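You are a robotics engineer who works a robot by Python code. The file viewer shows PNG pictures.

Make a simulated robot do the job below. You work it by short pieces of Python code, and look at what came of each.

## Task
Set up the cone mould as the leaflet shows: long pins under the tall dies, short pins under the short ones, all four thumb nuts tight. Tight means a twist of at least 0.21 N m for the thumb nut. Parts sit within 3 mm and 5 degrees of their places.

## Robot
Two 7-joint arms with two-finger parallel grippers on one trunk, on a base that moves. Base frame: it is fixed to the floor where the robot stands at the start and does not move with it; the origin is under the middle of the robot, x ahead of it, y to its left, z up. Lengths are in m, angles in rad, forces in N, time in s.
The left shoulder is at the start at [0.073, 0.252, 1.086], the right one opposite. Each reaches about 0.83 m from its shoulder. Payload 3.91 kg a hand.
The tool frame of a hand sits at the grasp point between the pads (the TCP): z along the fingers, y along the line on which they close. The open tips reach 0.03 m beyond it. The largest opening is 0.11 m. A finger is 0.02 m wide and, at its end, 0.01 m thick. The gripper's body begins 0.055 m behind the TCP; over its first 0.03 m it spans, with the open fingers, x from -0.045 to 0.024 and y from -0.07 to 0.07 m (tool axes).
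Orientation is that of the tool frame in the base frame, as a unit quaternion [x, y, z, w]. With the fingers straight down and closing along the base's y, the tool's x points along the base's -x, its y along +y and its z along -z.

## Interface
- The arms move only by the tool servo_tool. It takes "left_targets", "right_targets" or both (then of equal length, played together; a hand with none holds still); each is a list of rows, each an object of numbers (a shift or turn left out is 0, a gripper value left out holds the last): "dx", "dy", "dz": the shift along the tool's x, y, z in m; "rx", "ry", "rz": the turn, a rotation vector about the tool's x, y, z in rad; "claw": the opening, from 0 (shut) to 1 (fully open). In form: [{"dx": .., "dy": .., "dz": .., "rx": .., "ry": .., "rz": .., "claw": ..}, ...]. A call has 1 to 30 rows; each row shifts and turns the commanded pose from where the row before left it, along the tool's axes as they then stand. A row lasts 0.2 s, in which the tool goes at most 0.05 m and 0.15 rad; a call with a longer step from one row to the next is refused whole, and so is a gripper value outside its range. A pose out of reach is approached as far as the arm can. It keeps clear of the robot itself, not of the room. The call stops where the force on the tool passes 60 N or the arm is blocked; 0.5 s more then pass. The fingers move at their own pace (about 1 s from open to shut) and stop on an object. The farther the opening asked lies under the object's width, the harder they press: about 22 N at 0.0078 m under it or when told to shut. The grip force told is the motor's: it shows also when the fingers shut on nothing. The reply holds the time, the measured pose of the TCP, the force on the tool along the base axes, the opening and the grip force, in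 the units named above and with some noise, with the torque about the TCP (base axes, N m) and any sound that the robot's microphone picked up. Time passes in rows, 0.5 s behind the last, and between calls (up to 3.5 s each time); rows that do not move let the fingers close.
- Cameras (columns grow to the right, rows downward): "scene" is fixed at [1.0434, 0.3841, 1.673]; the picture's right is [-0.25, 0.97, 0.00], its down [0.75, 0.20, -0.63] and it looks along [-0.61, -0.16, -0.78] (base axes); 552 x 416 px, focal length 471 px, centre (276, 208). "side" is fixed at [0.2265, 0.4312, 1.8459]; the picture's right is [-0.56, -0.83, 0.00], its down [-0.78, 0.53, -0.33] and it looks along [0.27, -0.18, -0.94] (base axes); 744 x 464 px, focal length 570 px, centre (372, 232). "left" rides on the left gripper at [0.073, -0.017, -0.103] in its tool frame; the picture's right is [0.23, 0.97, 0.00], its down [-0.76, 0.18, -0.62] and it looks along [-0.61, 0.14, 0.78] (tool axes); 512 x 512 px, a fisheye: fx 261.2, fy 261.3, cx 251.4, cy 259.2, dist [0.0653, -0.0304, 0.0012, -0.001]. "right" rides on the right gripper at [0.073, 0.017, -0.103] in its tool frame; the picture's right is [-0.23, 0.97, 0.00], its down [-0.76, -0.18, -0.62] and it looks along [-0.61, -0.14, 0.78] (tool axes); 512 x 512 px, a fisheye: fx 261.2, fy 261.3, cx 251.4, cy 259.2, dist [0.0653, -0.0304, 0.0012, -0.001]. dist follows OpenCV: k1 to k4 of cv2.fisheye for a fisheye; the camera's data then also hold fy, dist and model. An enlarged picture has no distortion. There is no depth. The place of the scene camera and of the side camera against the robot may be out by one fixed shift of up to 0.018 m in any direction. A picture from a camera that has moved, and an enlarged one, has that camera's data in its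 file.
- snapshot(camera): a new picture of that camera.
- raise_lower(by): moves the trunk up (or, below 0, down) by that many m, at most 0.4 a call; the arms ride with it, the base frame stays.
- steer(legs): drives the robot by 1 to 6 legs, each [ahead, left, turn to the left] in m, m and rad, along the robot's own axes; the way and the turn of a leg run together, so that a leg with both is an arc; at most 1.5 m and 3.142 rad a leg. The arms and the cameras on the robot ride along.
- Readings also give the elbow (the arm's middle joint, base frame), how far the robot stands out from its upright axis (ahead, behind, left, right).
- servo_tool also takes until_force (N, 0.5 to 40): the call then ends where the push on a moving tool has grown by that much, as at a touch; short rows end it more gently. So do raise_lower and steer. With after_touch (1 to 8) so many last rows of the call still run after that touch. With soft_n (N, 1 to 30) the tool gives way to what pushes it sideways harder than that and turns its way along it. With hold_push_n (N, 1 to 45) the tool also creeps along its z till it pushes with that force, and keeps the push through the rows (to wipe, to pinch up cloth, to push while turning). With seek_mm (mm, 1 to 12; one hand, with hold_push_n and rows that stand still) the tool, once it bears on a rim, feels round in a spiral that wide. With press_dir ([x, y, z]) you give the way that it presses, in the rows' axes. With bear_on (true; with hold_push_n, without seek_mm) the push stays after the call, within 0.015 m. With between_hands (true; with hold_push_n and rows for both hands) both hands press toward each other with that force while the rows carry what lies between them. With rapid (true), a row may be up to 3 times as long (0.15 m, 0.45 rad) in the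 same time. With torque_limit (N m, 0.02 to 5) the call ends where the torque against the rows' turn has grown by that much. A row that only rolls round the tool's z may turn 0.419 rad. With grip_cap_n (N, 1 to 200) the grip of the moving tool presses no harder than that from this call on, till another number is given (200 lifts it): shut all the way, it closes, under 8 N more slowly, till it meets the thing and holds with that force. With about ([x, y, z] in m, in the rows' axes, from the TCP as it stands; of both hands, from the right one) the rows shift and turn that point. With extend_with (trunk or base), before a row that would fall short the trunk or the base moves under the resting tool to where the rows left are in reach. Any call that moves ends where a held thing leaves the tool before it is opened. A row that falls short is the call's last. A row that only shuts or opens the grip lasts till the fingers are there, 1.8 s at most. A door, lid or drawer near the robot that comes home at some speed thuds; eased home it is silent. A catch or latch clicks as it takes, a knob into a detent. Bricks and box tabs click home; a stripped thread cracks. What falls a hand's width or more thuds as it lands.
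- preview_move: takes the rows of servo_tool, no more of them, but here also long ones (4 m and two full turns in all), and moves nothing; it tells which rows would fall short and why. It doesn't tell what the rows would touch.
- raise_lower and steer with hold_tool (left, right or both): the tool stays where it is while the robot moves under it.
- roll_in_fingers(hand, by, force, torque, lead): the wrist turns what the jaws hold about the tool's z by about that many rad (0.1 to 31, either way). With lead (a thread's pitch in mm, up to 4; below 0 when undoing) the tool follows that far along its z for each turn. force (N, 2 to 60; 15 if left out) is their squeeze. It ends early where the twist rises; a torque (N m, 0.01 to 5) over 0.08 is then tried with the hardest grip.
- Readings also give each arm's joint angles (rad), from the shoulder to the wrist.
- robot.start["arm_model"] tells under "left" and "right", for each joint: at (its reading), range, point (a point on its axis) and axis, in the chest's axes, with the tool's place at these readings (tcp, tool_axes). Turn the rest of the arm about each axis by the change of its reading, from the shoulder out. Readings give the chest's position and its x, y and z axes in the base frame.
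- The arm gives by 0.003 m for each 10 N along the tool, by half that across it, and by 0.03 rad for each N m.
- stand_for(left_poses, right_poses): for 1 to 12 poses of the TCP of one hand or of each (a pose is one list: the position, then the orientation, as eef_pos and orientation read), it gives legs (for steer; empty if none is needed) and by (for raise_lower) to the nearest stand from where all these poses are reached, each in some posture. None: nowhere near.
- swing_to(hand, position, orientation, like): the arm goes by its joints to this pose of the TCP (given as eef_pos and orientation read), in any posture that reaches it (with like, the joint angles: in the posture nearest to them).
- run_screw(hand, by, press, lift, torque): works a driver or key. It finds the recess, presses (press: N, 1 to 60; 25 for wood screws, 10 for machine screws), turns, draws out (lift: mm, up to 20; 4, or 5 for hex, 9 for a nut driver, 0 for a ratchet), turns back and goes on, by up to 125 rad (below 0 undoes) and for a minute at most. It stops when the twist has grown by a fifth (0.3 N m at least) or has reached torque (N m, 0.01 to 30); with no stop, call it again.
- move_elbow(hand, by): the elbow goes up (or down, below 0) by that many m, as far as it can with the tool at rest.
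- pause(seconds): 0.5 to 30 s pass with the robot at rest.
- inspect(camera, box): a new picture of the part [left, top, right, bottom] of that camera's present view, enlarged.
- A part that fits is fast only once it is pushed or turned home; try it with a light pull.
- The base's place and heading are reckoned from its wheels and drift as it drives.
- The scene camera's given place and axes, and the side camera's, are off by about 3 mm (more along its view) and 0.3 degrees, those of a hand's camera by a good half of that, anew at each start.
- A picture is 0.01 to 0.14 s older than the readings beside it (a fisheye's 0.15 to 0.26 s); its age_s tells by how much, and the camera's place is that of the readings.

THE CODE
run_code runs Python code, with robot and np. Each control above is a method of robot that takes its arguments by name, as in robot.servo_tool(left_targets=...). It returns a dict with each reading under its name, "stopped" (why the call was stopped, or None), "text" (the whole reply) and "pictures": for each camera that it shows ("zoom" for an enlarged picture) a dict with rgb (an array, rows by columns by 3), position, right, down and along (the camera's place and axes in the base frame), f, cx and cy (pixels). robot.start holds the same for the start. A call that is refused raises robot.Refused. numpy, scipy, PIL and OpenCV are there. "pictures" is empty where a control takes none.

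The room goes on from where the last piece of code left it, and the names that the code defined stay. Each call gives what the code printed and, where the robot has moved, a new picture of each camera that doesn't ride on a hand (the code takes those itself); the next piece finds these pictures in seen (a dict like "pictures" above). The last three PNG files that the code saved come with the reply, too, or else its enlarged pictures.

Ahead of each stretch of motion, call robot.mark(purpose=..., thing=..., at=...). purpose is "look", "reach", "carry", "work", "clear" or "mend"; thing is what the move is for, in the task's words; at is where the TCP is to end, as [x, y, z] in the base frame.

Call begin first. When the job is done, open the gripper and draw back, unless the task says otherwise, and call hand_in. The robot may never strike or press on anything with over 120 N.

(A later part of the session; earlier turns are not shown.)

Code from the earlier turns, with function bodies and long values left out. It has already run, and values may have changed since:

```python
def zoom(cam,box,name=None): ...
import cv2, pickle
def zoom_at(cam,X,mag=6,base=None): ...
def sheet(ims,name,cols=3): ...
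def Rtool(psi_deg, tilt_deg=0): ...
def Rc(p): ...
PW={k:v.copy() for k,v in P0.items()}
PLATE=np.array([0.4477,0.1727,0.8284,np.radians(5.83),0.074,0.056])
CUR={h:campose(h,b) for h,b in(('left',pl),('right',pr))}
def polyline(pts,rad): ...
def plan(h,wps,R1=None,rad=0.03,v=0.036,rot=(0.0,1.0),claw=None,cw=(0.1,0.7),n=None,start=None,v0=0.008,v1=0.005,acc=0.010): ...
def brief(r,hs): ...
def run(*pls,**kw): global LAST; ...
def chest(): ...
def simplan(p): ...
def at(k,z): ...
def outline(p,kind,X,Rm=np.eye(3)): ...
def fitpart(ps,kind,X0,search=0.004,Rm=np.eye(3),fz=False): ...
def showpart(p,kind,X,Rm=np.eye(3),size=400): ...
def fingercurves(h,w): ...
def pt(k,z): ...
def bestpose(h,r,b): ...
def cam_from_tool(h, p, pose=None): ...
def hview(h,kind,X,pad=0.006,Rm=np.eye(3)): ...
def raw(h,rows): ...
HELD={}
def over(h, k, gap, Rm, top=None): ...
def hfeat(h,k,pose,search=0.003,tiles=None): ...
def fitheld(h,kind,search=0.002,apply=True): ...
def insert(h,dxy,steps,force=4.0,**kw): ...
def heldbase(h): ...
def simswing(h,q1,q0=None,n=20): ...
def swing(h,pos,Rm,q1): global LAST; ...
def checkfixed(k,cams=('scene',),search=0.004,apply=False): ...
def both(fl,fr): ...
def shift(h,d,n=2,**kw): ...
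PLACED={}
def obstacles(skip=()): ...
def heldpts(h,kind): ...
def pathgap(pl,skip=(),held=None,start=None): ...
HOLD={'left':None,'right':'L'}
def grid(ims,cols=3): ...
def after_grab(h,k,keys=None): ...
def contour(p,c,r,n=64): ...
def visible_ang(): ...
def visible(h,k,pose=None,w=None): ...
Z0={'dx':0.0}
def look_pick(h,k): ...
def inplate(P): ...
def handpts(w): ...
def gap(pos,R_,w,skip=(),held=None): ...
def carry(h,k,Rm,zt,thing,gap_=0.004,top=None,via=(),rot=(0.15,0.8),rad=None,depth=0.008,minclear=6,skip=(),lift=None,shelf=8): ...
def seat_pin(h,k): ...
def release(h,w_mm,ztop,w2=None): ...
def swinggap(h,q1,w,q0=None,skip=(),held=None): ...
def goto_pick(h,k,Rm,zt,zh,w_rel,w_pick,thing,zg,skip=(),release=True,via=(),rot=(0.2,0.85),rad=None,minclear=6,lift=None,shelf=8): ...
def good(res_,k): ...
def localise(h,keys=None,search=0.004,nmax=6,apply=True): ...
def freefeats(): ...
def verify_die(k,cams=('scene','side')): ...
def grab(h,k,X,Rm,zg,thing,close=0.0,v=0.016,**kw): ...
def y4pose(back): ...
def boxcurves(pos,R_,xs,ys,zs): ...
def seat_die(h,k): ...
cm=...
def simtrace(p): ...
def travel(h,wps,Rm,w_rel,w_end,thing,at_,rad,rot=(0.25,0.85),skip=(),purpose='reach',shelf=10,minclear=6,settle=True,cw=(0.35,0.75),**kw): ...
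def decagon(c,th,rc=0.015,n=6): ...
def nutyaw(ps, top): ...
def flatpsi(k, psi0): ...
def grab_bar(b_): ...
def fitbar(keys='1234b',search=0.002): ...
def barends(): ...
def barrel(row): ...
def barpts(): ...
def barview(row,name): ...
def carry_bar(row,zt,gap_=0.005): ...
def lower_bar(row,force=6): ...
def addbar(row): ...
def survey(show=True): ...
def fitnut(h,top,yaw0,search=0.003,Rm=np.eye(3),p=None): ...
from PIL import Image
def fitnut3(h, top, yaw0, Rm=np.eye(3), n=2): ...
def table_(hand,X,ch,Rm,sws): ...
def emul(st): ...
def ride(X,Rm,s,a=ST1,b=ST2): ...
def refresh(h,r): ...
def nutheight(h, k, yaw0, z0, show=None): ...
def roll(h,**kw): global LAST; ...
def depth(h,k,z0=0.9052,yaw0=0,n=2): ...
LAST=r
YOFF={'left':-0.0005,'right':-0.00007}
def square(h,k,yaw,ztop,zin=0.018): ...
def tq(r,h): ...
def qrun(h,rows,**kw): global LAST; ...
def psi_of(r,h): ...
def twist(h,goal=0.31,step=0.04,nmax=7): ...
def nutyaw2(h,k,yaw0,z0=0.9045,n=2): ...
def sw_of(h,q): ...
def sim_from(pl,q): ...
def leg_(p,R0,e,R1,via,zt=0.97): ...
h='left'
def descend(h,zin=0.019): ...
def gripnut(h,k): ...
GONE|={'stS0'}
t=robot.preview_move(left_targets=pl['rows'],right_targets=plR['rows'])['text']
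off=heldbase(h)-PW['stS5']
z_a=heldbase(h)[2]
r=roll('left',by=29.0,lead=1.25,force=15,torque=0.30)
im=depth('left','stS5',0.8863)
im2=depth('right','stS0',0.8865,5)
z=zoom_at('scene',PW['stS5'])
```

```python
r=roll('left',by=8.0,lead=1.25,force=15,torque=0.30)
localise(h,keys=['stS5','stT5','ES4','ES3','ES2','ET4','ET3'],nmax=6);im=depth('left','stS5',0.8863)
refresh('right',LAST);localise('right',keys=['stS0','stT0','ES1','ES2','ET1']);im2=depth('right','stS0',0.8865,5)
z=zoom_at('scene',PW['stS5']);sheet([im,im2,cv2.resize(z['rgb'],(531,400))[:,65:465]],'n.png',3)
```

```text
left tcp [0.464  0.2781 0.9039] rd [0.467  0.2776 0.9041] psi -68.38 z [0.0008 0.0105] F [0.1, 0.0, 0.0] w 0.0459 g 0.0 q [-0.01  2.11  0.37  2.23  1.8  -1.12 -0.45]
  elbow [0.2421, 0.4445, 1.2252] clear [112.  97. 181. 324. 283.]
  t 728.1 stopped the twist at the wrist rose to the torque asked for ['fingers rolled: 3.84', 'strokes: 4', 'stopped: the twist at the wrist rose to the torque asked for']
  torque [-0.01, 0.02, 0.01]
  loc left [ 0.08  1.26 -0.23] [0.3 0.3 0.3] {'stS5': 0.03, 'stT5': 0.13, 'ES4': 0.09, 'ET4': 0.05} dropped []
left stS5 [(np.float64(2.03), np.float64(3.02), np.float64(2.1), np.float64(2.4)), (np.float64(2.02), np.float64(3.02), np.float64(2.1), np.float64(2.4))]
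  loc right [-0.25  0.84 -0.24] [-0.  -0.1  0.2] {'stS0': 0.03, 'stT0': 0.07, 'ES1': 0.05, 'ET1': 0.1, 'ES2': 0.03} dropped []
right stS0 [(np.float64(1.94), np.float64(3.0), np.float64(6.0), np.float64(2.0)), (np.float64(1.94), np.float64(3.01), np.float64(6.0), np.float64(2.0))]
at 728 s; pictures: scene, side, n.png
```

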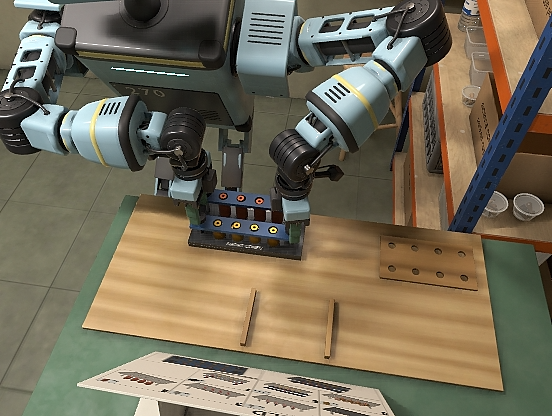

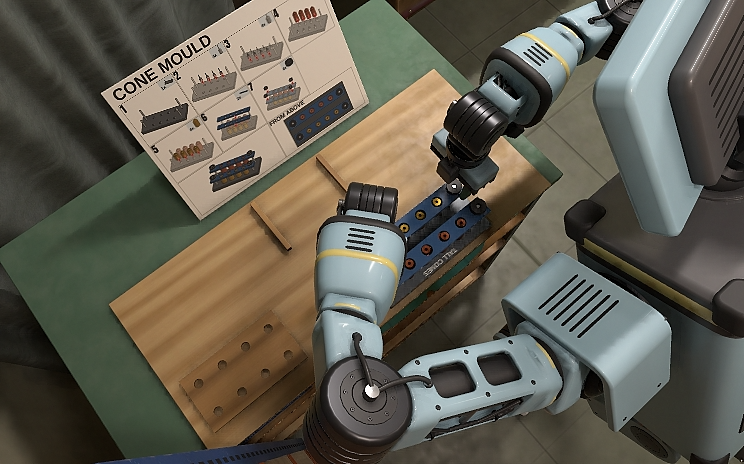

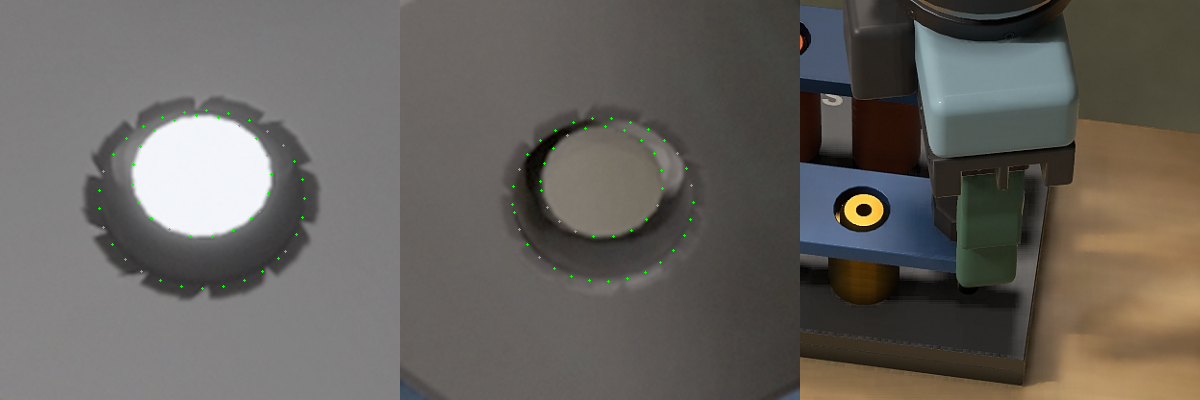

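```python
h='right';e=np.r_[PW['stS0'][:2],0.8865]-Rtool(96)@[0,YOFF[h],0.0185]
p=plan(h,[e],Rtool(96),v1=0.003);print(pathgap(p,skip=('nS0',)),np.round(1000*(e-CUR[h][0]),1));p['rows']+=[Z0,Z0]
robot.mark(purpose='reach',thing='thumb nut',at=[float(x) for x in e]);run(p)
localise('right',keys=['stS0','stT0','ES1','ES2','ET1']);print('nut top in tool',np.round(1000*CUR[h][1].T@(np.r_[PW['stS0'][:2],0.8865]-CUR[h][0]),2))
```

```text
(6.6, 'nT0') [  1.4  -2.4 -19.8]
right tcp [0.4872 0.0792 0.9049] rd [0.4902 0.0783 0.9056] psi 95.90 z [ 0.0034 -0.0023] F [0.0, 0.1, -0.3] w 0.0449 g 0.1 q [ 2.12 -0.18 -1.55  1.48  1.58 -1.59  0.09]
  t 729.2 stopped None ["right joints allow a turn about the tool's z of: [2.793, -2.967]"]
  loc right [-0.84  1.1   0.03] [ 0.1 -0.   0.3] {'stS0': 0.03, 'ES1': 0.07, 'stT0': 0.06, 'ET1': 0.09} dropped []
nut top in tool [ 0.94  0.   18.38]
at 729 s; pictures: scene, side, 1501_zoom.png, 1502_zoom.png
```

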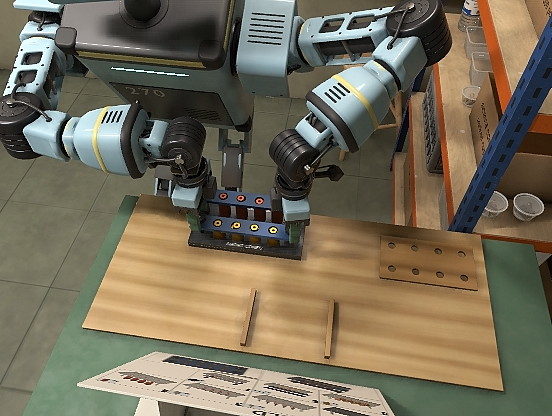

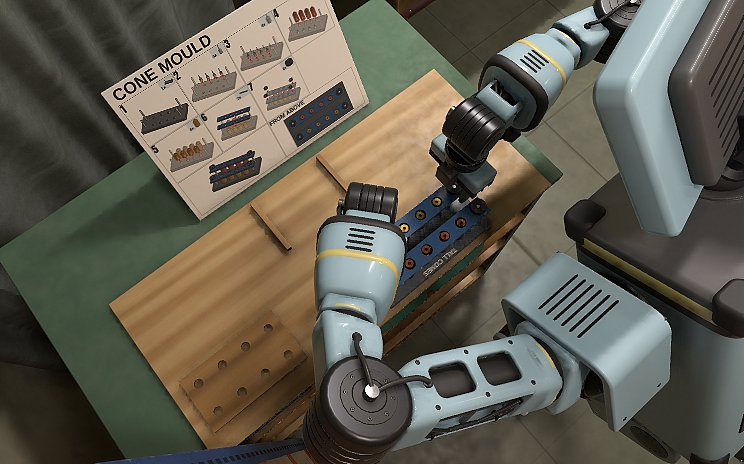

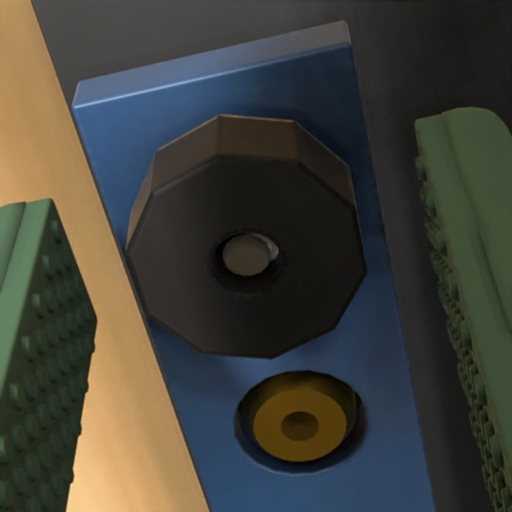

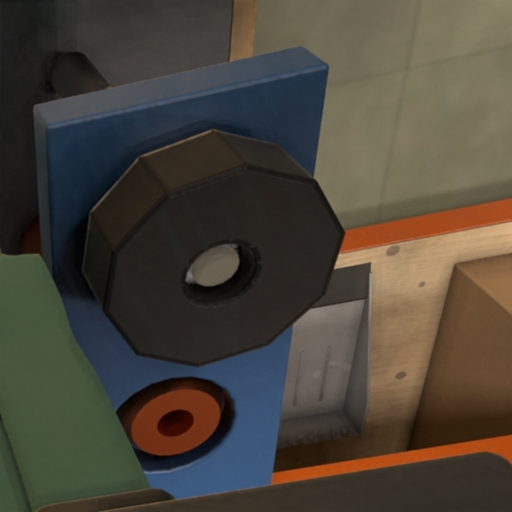

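```python
robot.mark(purpose='work',thing='thumb nut',at=[float(x) for x in CUR[h][0]])
r=run(raw(h,[dict(dx=0.0007),{'claw':0.0}]+[dict(rz=0.04)]*12));print('T',r['right_torque'])
ims=[nutyaw2('right','stS0',0,0.8865)];sheet(ims,'n.png',1)
```

```text
right tcp [0.4854 0.0779 0.9052] rd [0.4888 0.0774 0.9043] psi 69.01 z [-0.0001 -0.0018] F [0.4, 1.0, 0.2] w 0.0289 g 21.9 q [ 2.13 -0.17 -1.56  1.49  1.59 -1.58  0.56]
  t 732.5 stopped None ["right joints allow a turn about the tool's z of: [2.443, -3.491]"]
T [0.01, 0.0, 0.18]
  right stS0 [(-18.59, 2.6, [-0.6, -0.2]), (-17.17, 2.6, [-0.6, -0.2])]
at 732 s; pictures: scene, side, n.png
```

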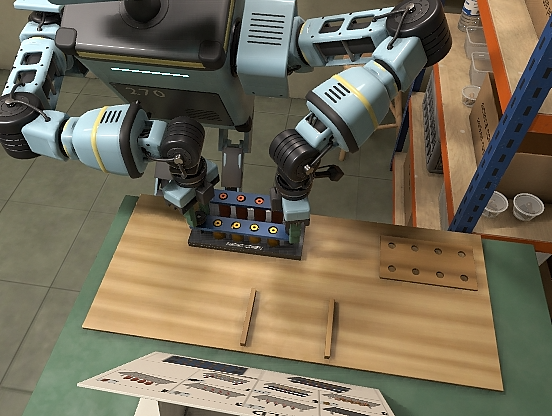

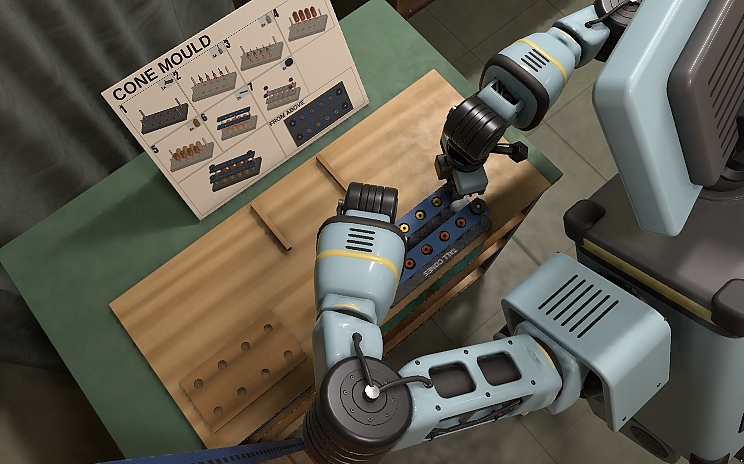

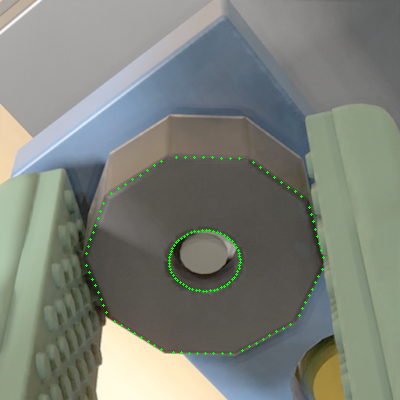

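```python
r=run(raw(h,[dict(rz=0.04)]*12));print('T',r['right_torque'])
ims=[nutyaw2('right','stS0',-30,0.8865)];sheet(ims,'n.png',1)
```

```text
right tcp [0.4851 0.0786 0.9049] rd [0.4883 0.0778 0.9044] psi 41.84 z [0.     0.0037] F [-3.2, 1.3, -1.0] w 0.0276 g 22.2 q [ 2.12 -0.17 -1.54  1.49  1.57 -1.59  1.04]
  t 735.1 stopped None ["right joints allow a turn about the tool's z of: [1.92, -4.014]"]
T [0.02, 0.01, 0.34]
  right stS0 [(-30.12, 2.9, [-0.8, 0.1]), (-30.13, 2.8, [-0.8, 0.1])]
at 735 s; pictures: scene, side, n.png
```

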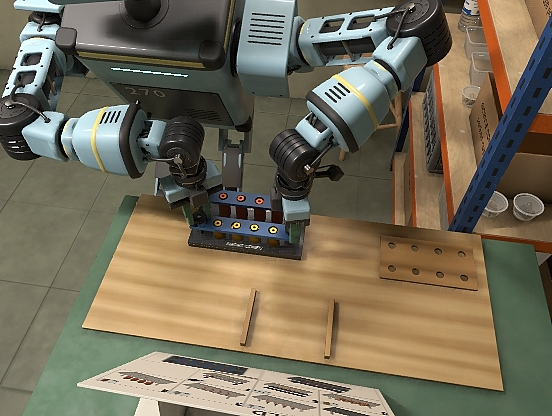

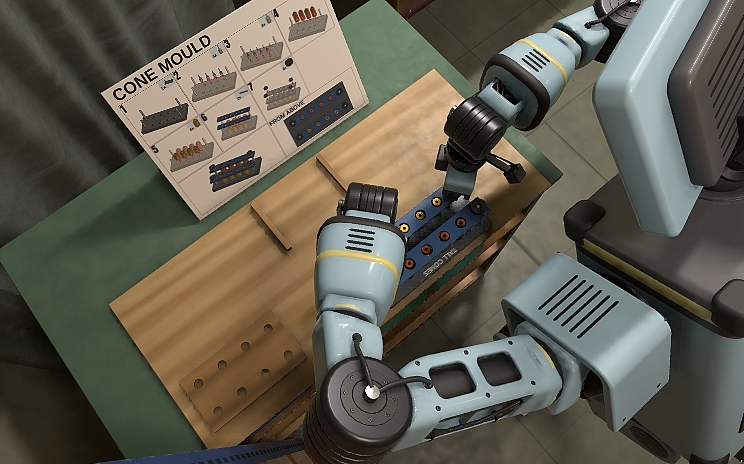

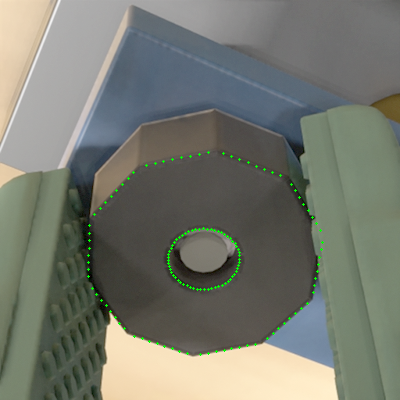

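```python
h='left';refresh(h,LAST);localise(h,keys=['stS5','stT5','ES4','ET4']);v=CUR[h][1].T@(np.r_[PW['stS5'][:2],0.8865]-CUR[h][0]);print('nut top in tool',np.round(1000*v,2))
ims=[nutyaw2('left','stS5',2,0.8865,n=1)]
robot.mark(purpose='work',thing='thumb nut',at=[float(x) for x in CUR[h][0]])
r=run(raw(h,[dict(dx=v[0],dy=v[1]-YOFF[h]),{'claw':0.0}]+[dict(rz=0.04)]*12));print('T',r['left_torque'],'right',r['right_torque'])
ims+=[nutyaw2('left','stS5',-4,0.8865)];sheet(ims,'n.png',2)
```

```text
loc left [ 0.69  0.86 -0.14] [0.2 0.1 0.2] {'stS5': 0.01, 'stT5': 0.08, 'ES4': 0.07, 'ET4': 0.03} dropped []
nut top in tool [-1.77 -0.18 17.27]
  left stS5 [(2.2, 3.4, [-0.6, -1.0])]
left tcp [0.4641 0.2774 0.9041] rd [0.4681 0.2771 0.9045] psi -95.04 z [0.0044 0.0103] F [1.5, 0.1, 0.2] w 0.029 g 22.3 q [-0.03  2.09  0.4   2.23  1.78 -1.14 -0.9 ]
  elbow [0.2429, 0.4453, 1.2178] clear [107.  92. 178. 323. 276.]
  t 738.4 stopped None ["left joints allow a turn about the tool's z of: [2.094, -4.189]"]
T [0.0, 0.02, 0.28] right [0.0, -0.13, 0.1]
  left stS5 [(-6.36, 2.7, [-0.8, -1.0]), (-6.63, 2.7, [-0.8, -1.0])]
at 738 s; pictures: scene, side, n.png
```

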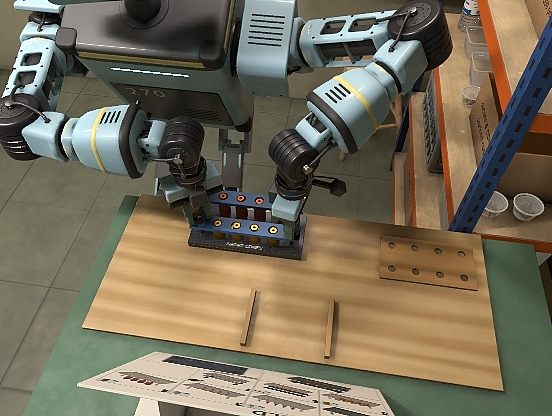

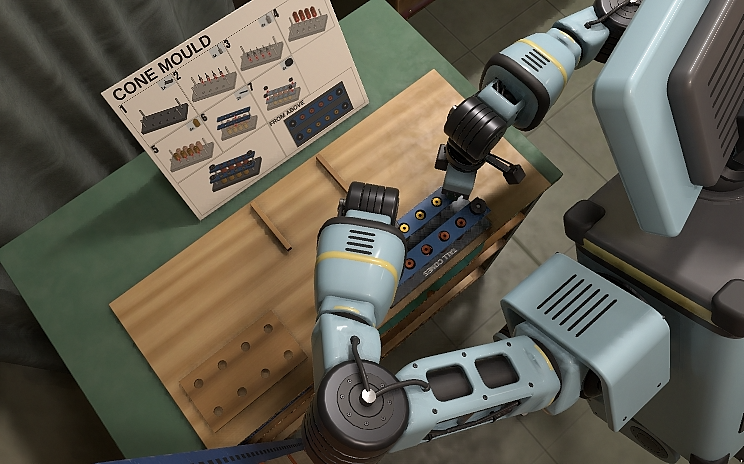

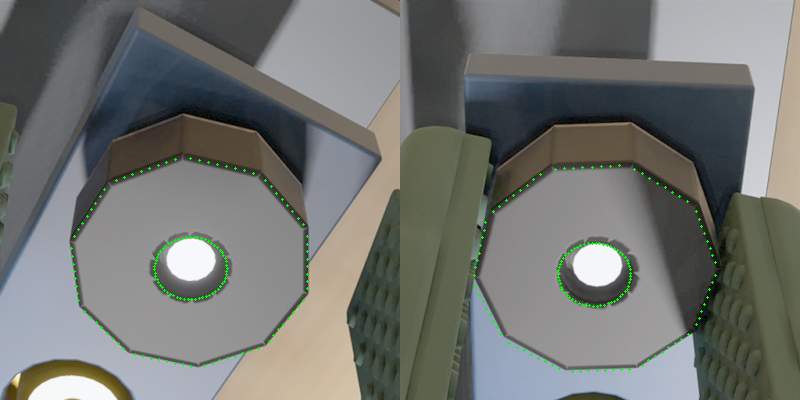

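```python
robot.mark(purpose='clear',thing='thumb nuts',at=[float(x) for x in CUR['left'][0]])
r=run(raw('left',[{'claw':44/110}]),raw('right',[{'claw':44/110}]))
ims=[nutyaw2('left','stS5',-6,0.8865,n=1),nutyaw2('right','stS0',-30,0.8865,n=1),nutyaw2('left','stT5',15,0.9045,n=1),nutyaw2('right','stT0',-1,0.9045,n=1)];sheet(ims,'n.png',4)
```

```text
left tcp [0.4642 0.2775 0.9043] rd [0.4681 0.2771 0.9045] psi -95.63 z [0.0043 0.0102] F [0.0, 0.0, 0.5] w 0.0439 g 0.1 q [-0.03  2.09  0.4   2.23  1.78 -1.14 -0.91]
  elbow [0.2424, 0.4451, 1.2168] clear [107.  92. 178. 323. 276.]
right tcp [0.4856 0.0785 0.905 ] rd [0.4885 0.0778 0.9044] psi 41.19 z [-0.0016  0.0051] F [-0.1, 0.0, -0.3] w 0.0438 g 0.0 q [ 2.12 -0.17 -1.54  1.49  1.57 -1.59  1.05]
  t 739.4 stopped None ["left joints allow a turn about the tool's z of: [2.094, -4.189]", "right joints allow a turn about the tool's z of: [1.92, -4.014]"]
  left stS5 [(-8.5, 3.2, [-0.4, -1.0])]
  right stS0 [(-31.29, 3.1, [-0.3, -0.1])]
  left stT5 [(15.55, 3.5, [-0.8, -0.6])]
  right stT0 [(-1.69, 3.3, [-0.4, 0.1])]
at 739 s; pictures: scene, side, n.png
```

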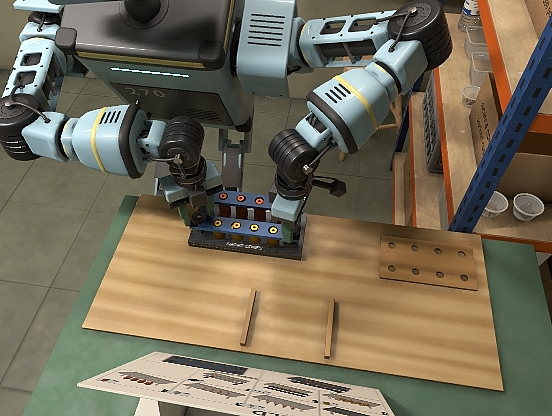

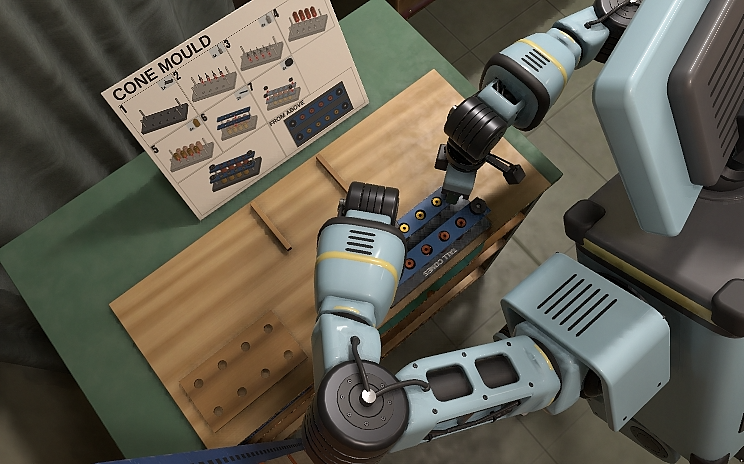

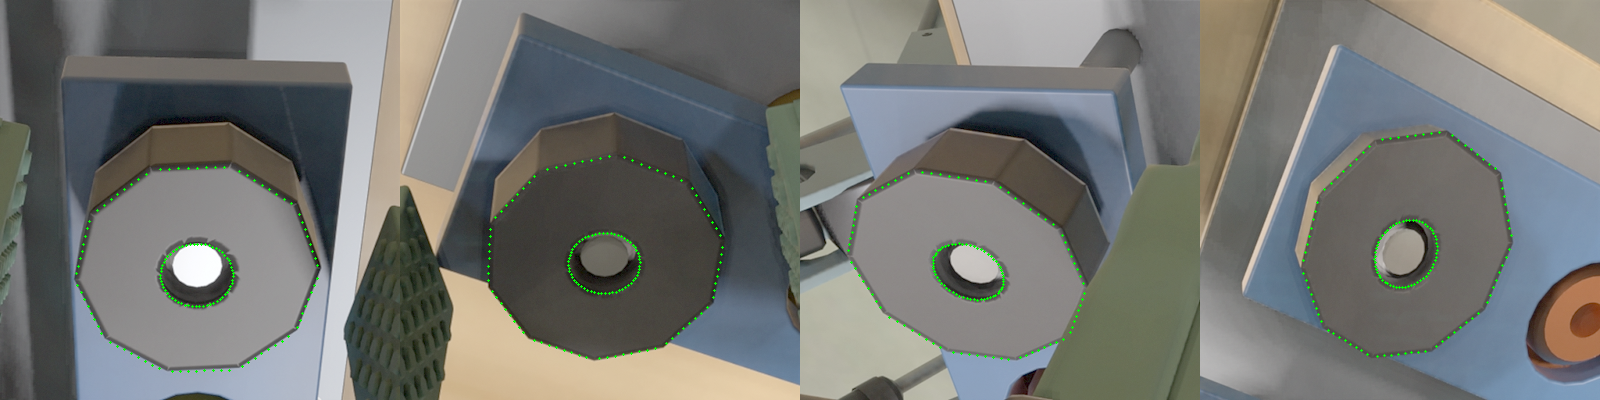

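```python
PLACED['nS5']=(*PW['stS5'][:2],0.015,0.8866);GONE|={'stS5'}
pL=CUR['left'][0];pR=CUR['right'][0]
plL=plan('left',[np.r_[pL[:2],0.975],[0.55,0.43,1.02]],Rtool(-90),rad=0.04,rot=(0.4,1.0),claw=0.7,cw=(0.5,0.95))
plR=plan('right',[np.r_[pR[:2],0.975],[0.47,-0.15,1.02]],Rtool(70),rad=0.04,rot=(0.4,1.0),claw=0.7,cw=(0.5,0.95),n=len(plL['rows'])+2)
gl=pathgap(plL);gr=pathgap(plR);t=robot.preview_move(left_targets=plL['rows'],right_targets=plR['rows'])['text'];cm=simplan(plL)[1];print(gl,gr,t,cm)
if gl[0]>4 and gr[0]>4 and 'every row' in t and cm.min()>30:
    robot.mark(purpose='clear',thing='cone mould',at=[0.55,0.43,1.02]);r=run(plL,plR)
    zs=survey()
    for cam in('scene','side'):
        z=zoom_at(cam,np.r_[PLATE[:2],0.87],mag=3.2);Image.fromarray(cv2.resize(z['rgb'],None,fx=2,fy=2)).save(cam+'_z.png')
    zoom('side',[130,60,390,230],'leaf.png')
```

```text
Traceback (most recent call last):
  File "code172", line 5, in <module>
    gl=pathgap(plL);gr=pathgap(plR);t=robot.preview_move(left_targets=plL['rows'],right_targets=plR['rows'])['text'];cm=simplan(plL)[1];print(gl,gr,t,cm)
                                      ~~~~~~~~~~~~~~~~~~^^^^^^^^^^^^^^^^^^^^^^^^^^^^^^^^^^^^^^^^^^^^^^^^^^^^
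Refused: give rows for one hand, or as many for the one as for the other
at 739 s; pictures: none, as the robot has not moved
```

```python
plL=plan('left',[np.r_[pL[:2],0.975],[0.55,0.43,1.02]],Rtool(-90),rad=0.04,rot=(0.4,1.0),claw=0.7,cw=(0.5,0.95),n=len(plR['rows']))
gl=pathgap(plL);gr=pathgap(plR);t=robot.preview_move(left_targets=plL['rows'],right_targets=plR['rows'])['text'];cm=simplan(plL)[1];print(gl,gr,t,cm)
if gl[0]>4 and gr[0]>4 and 'every row' in t and cm.min()>30:
    robot.mark(purpose='clear',thing='cone mould',at=[0.55,0.43,1.02]);r=run(plL,plR)
    zs=survey()
    for cam in('scene','side'):
        z=zoom_at(cam,np.r_[PLATE[:2],0.87],mag=3.2);Image.fromarray(cv2.resize(z['rgb'],None,fx=2,fy=2)).save(cam+'_z.png')
    _=zoom('side',[130,60,390,230],'leaf.png')
```

```text
(6.2, 'nT5') (6.9, 'nS0') every row is in reach [101.  86. 130. 245. 216.]
left tcp [0.5517 0.4291 1.0203] rd [0.5561 0.4281 1.0208] psi -90.11 z [-0.0031  0.0038] F [0.4, 0.6, 0.9] w 0.0767 g 0.0 q [-0.02  2.13  0.49  1.53  2.05 -1.46 -1.46]
  elbow [0.2482, 0.4383, 1.2318] clear [117. 102. 134. 252. 223.]
right tcp [ 0.4679 -0.1505  1.0206] rd [ 0.4692 -0.1516  1.0195] psi 70.03 z [ 0.0026 -0.0016] F [0.4, 0.2, 0.3] w 0.0774 g 0.1 q [ 2.28  0.49 -1.32  2.17  1.89 -1.76  0.61]
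  t 742.9 stopped None ["left joints allow a turn about the tool's z of: [1.571, -4.712]", "right joints allow a turn about the tool's z of: [2.618, -3.665]"]
T1 top [-0.87 -0.28 60.01] [np.float64(0.1), np.float64(0.1)]
T2 top [-0.52 -1.18 60.02] [np.float64(0.1), np.float64(0.1)]
T3 top [ 1.73  1.15 60.04] [np.float64(0.1), np.float64(0.1)]
T4 top [ 1.04  0.3  60.02] [np.float64(0.1), np.float64(0.1)]
S1 top [ 1.05  0.4  41.96] [np.float64(0.1), np.float64(0.1)]
S2 top [ 0.2   1.48 41.98] [np.float64(0.1), np.float64(0.1)]
S3 top [ 0.11 -0.37 41.97] [np.float64(0.1), np.float64(0.1)]
S4 top [ 1.43  0.92 41.97] [np.float64(0.1), np.float64(0.1)]
at 743 s; pictures: scene, side, scene_z.png, side_z.png, leaf.png
```

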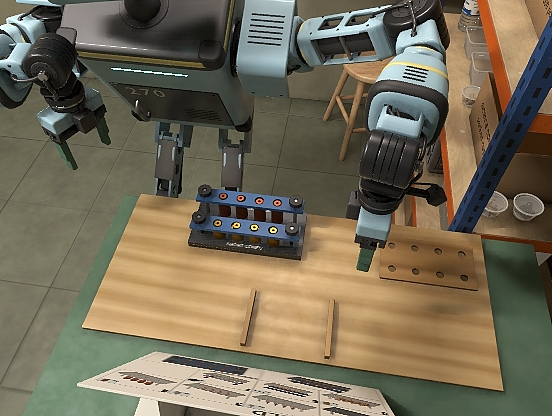

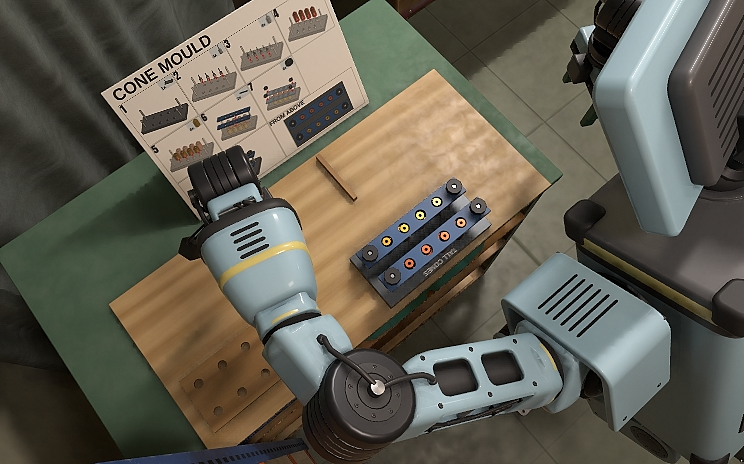

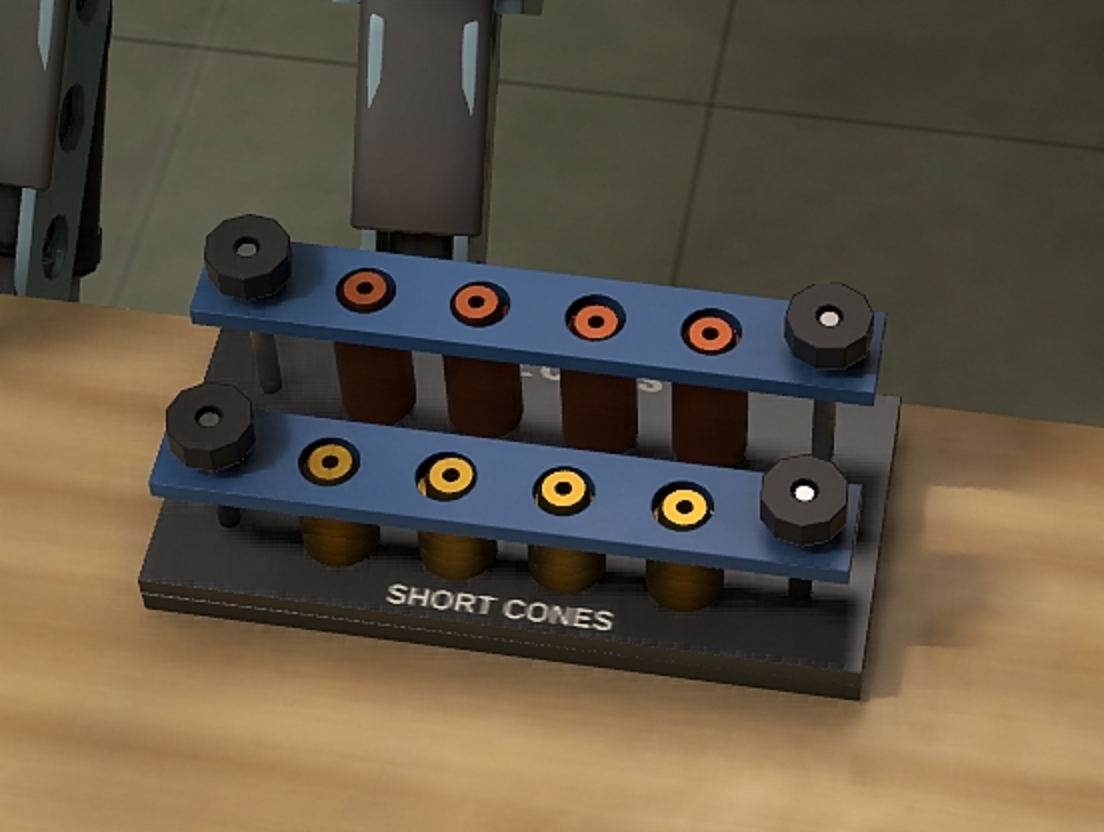

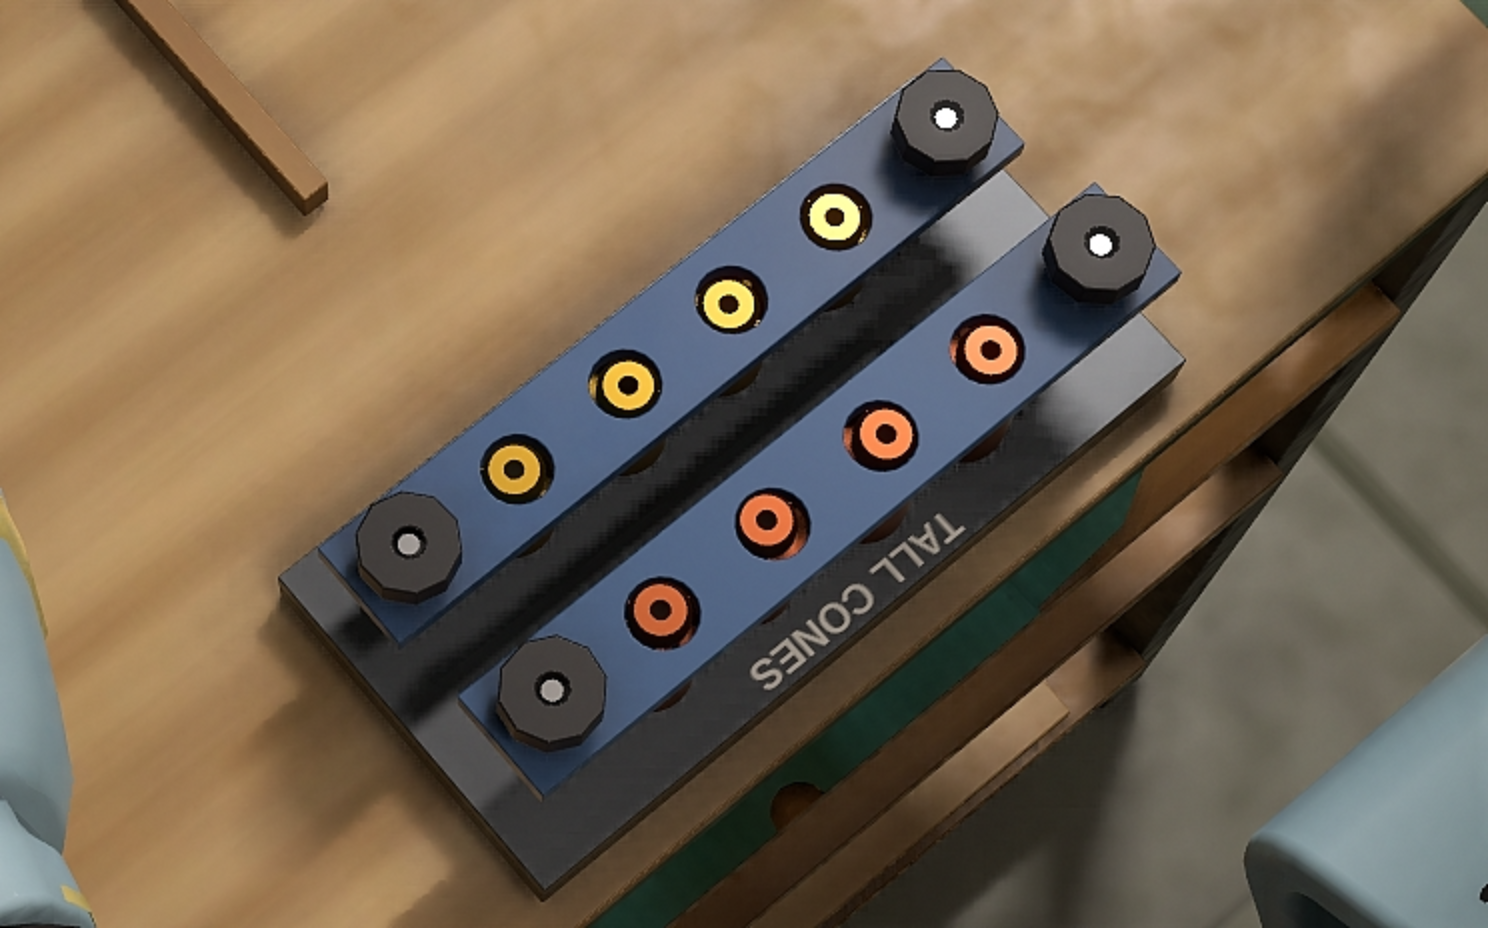

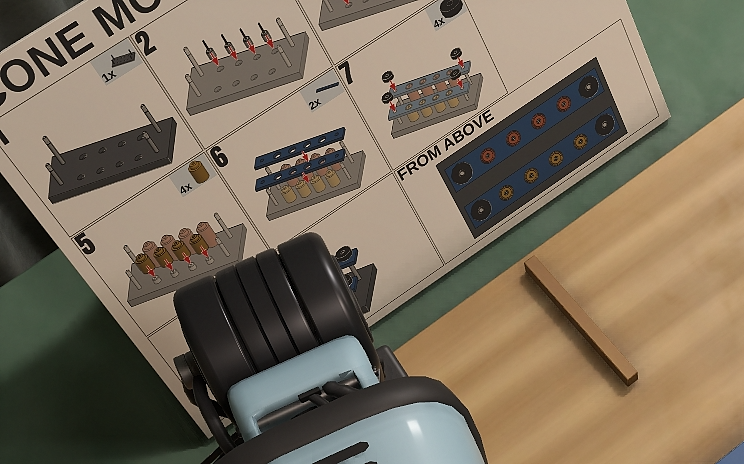

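Request:
hand_in()

```text
Handed in.
```

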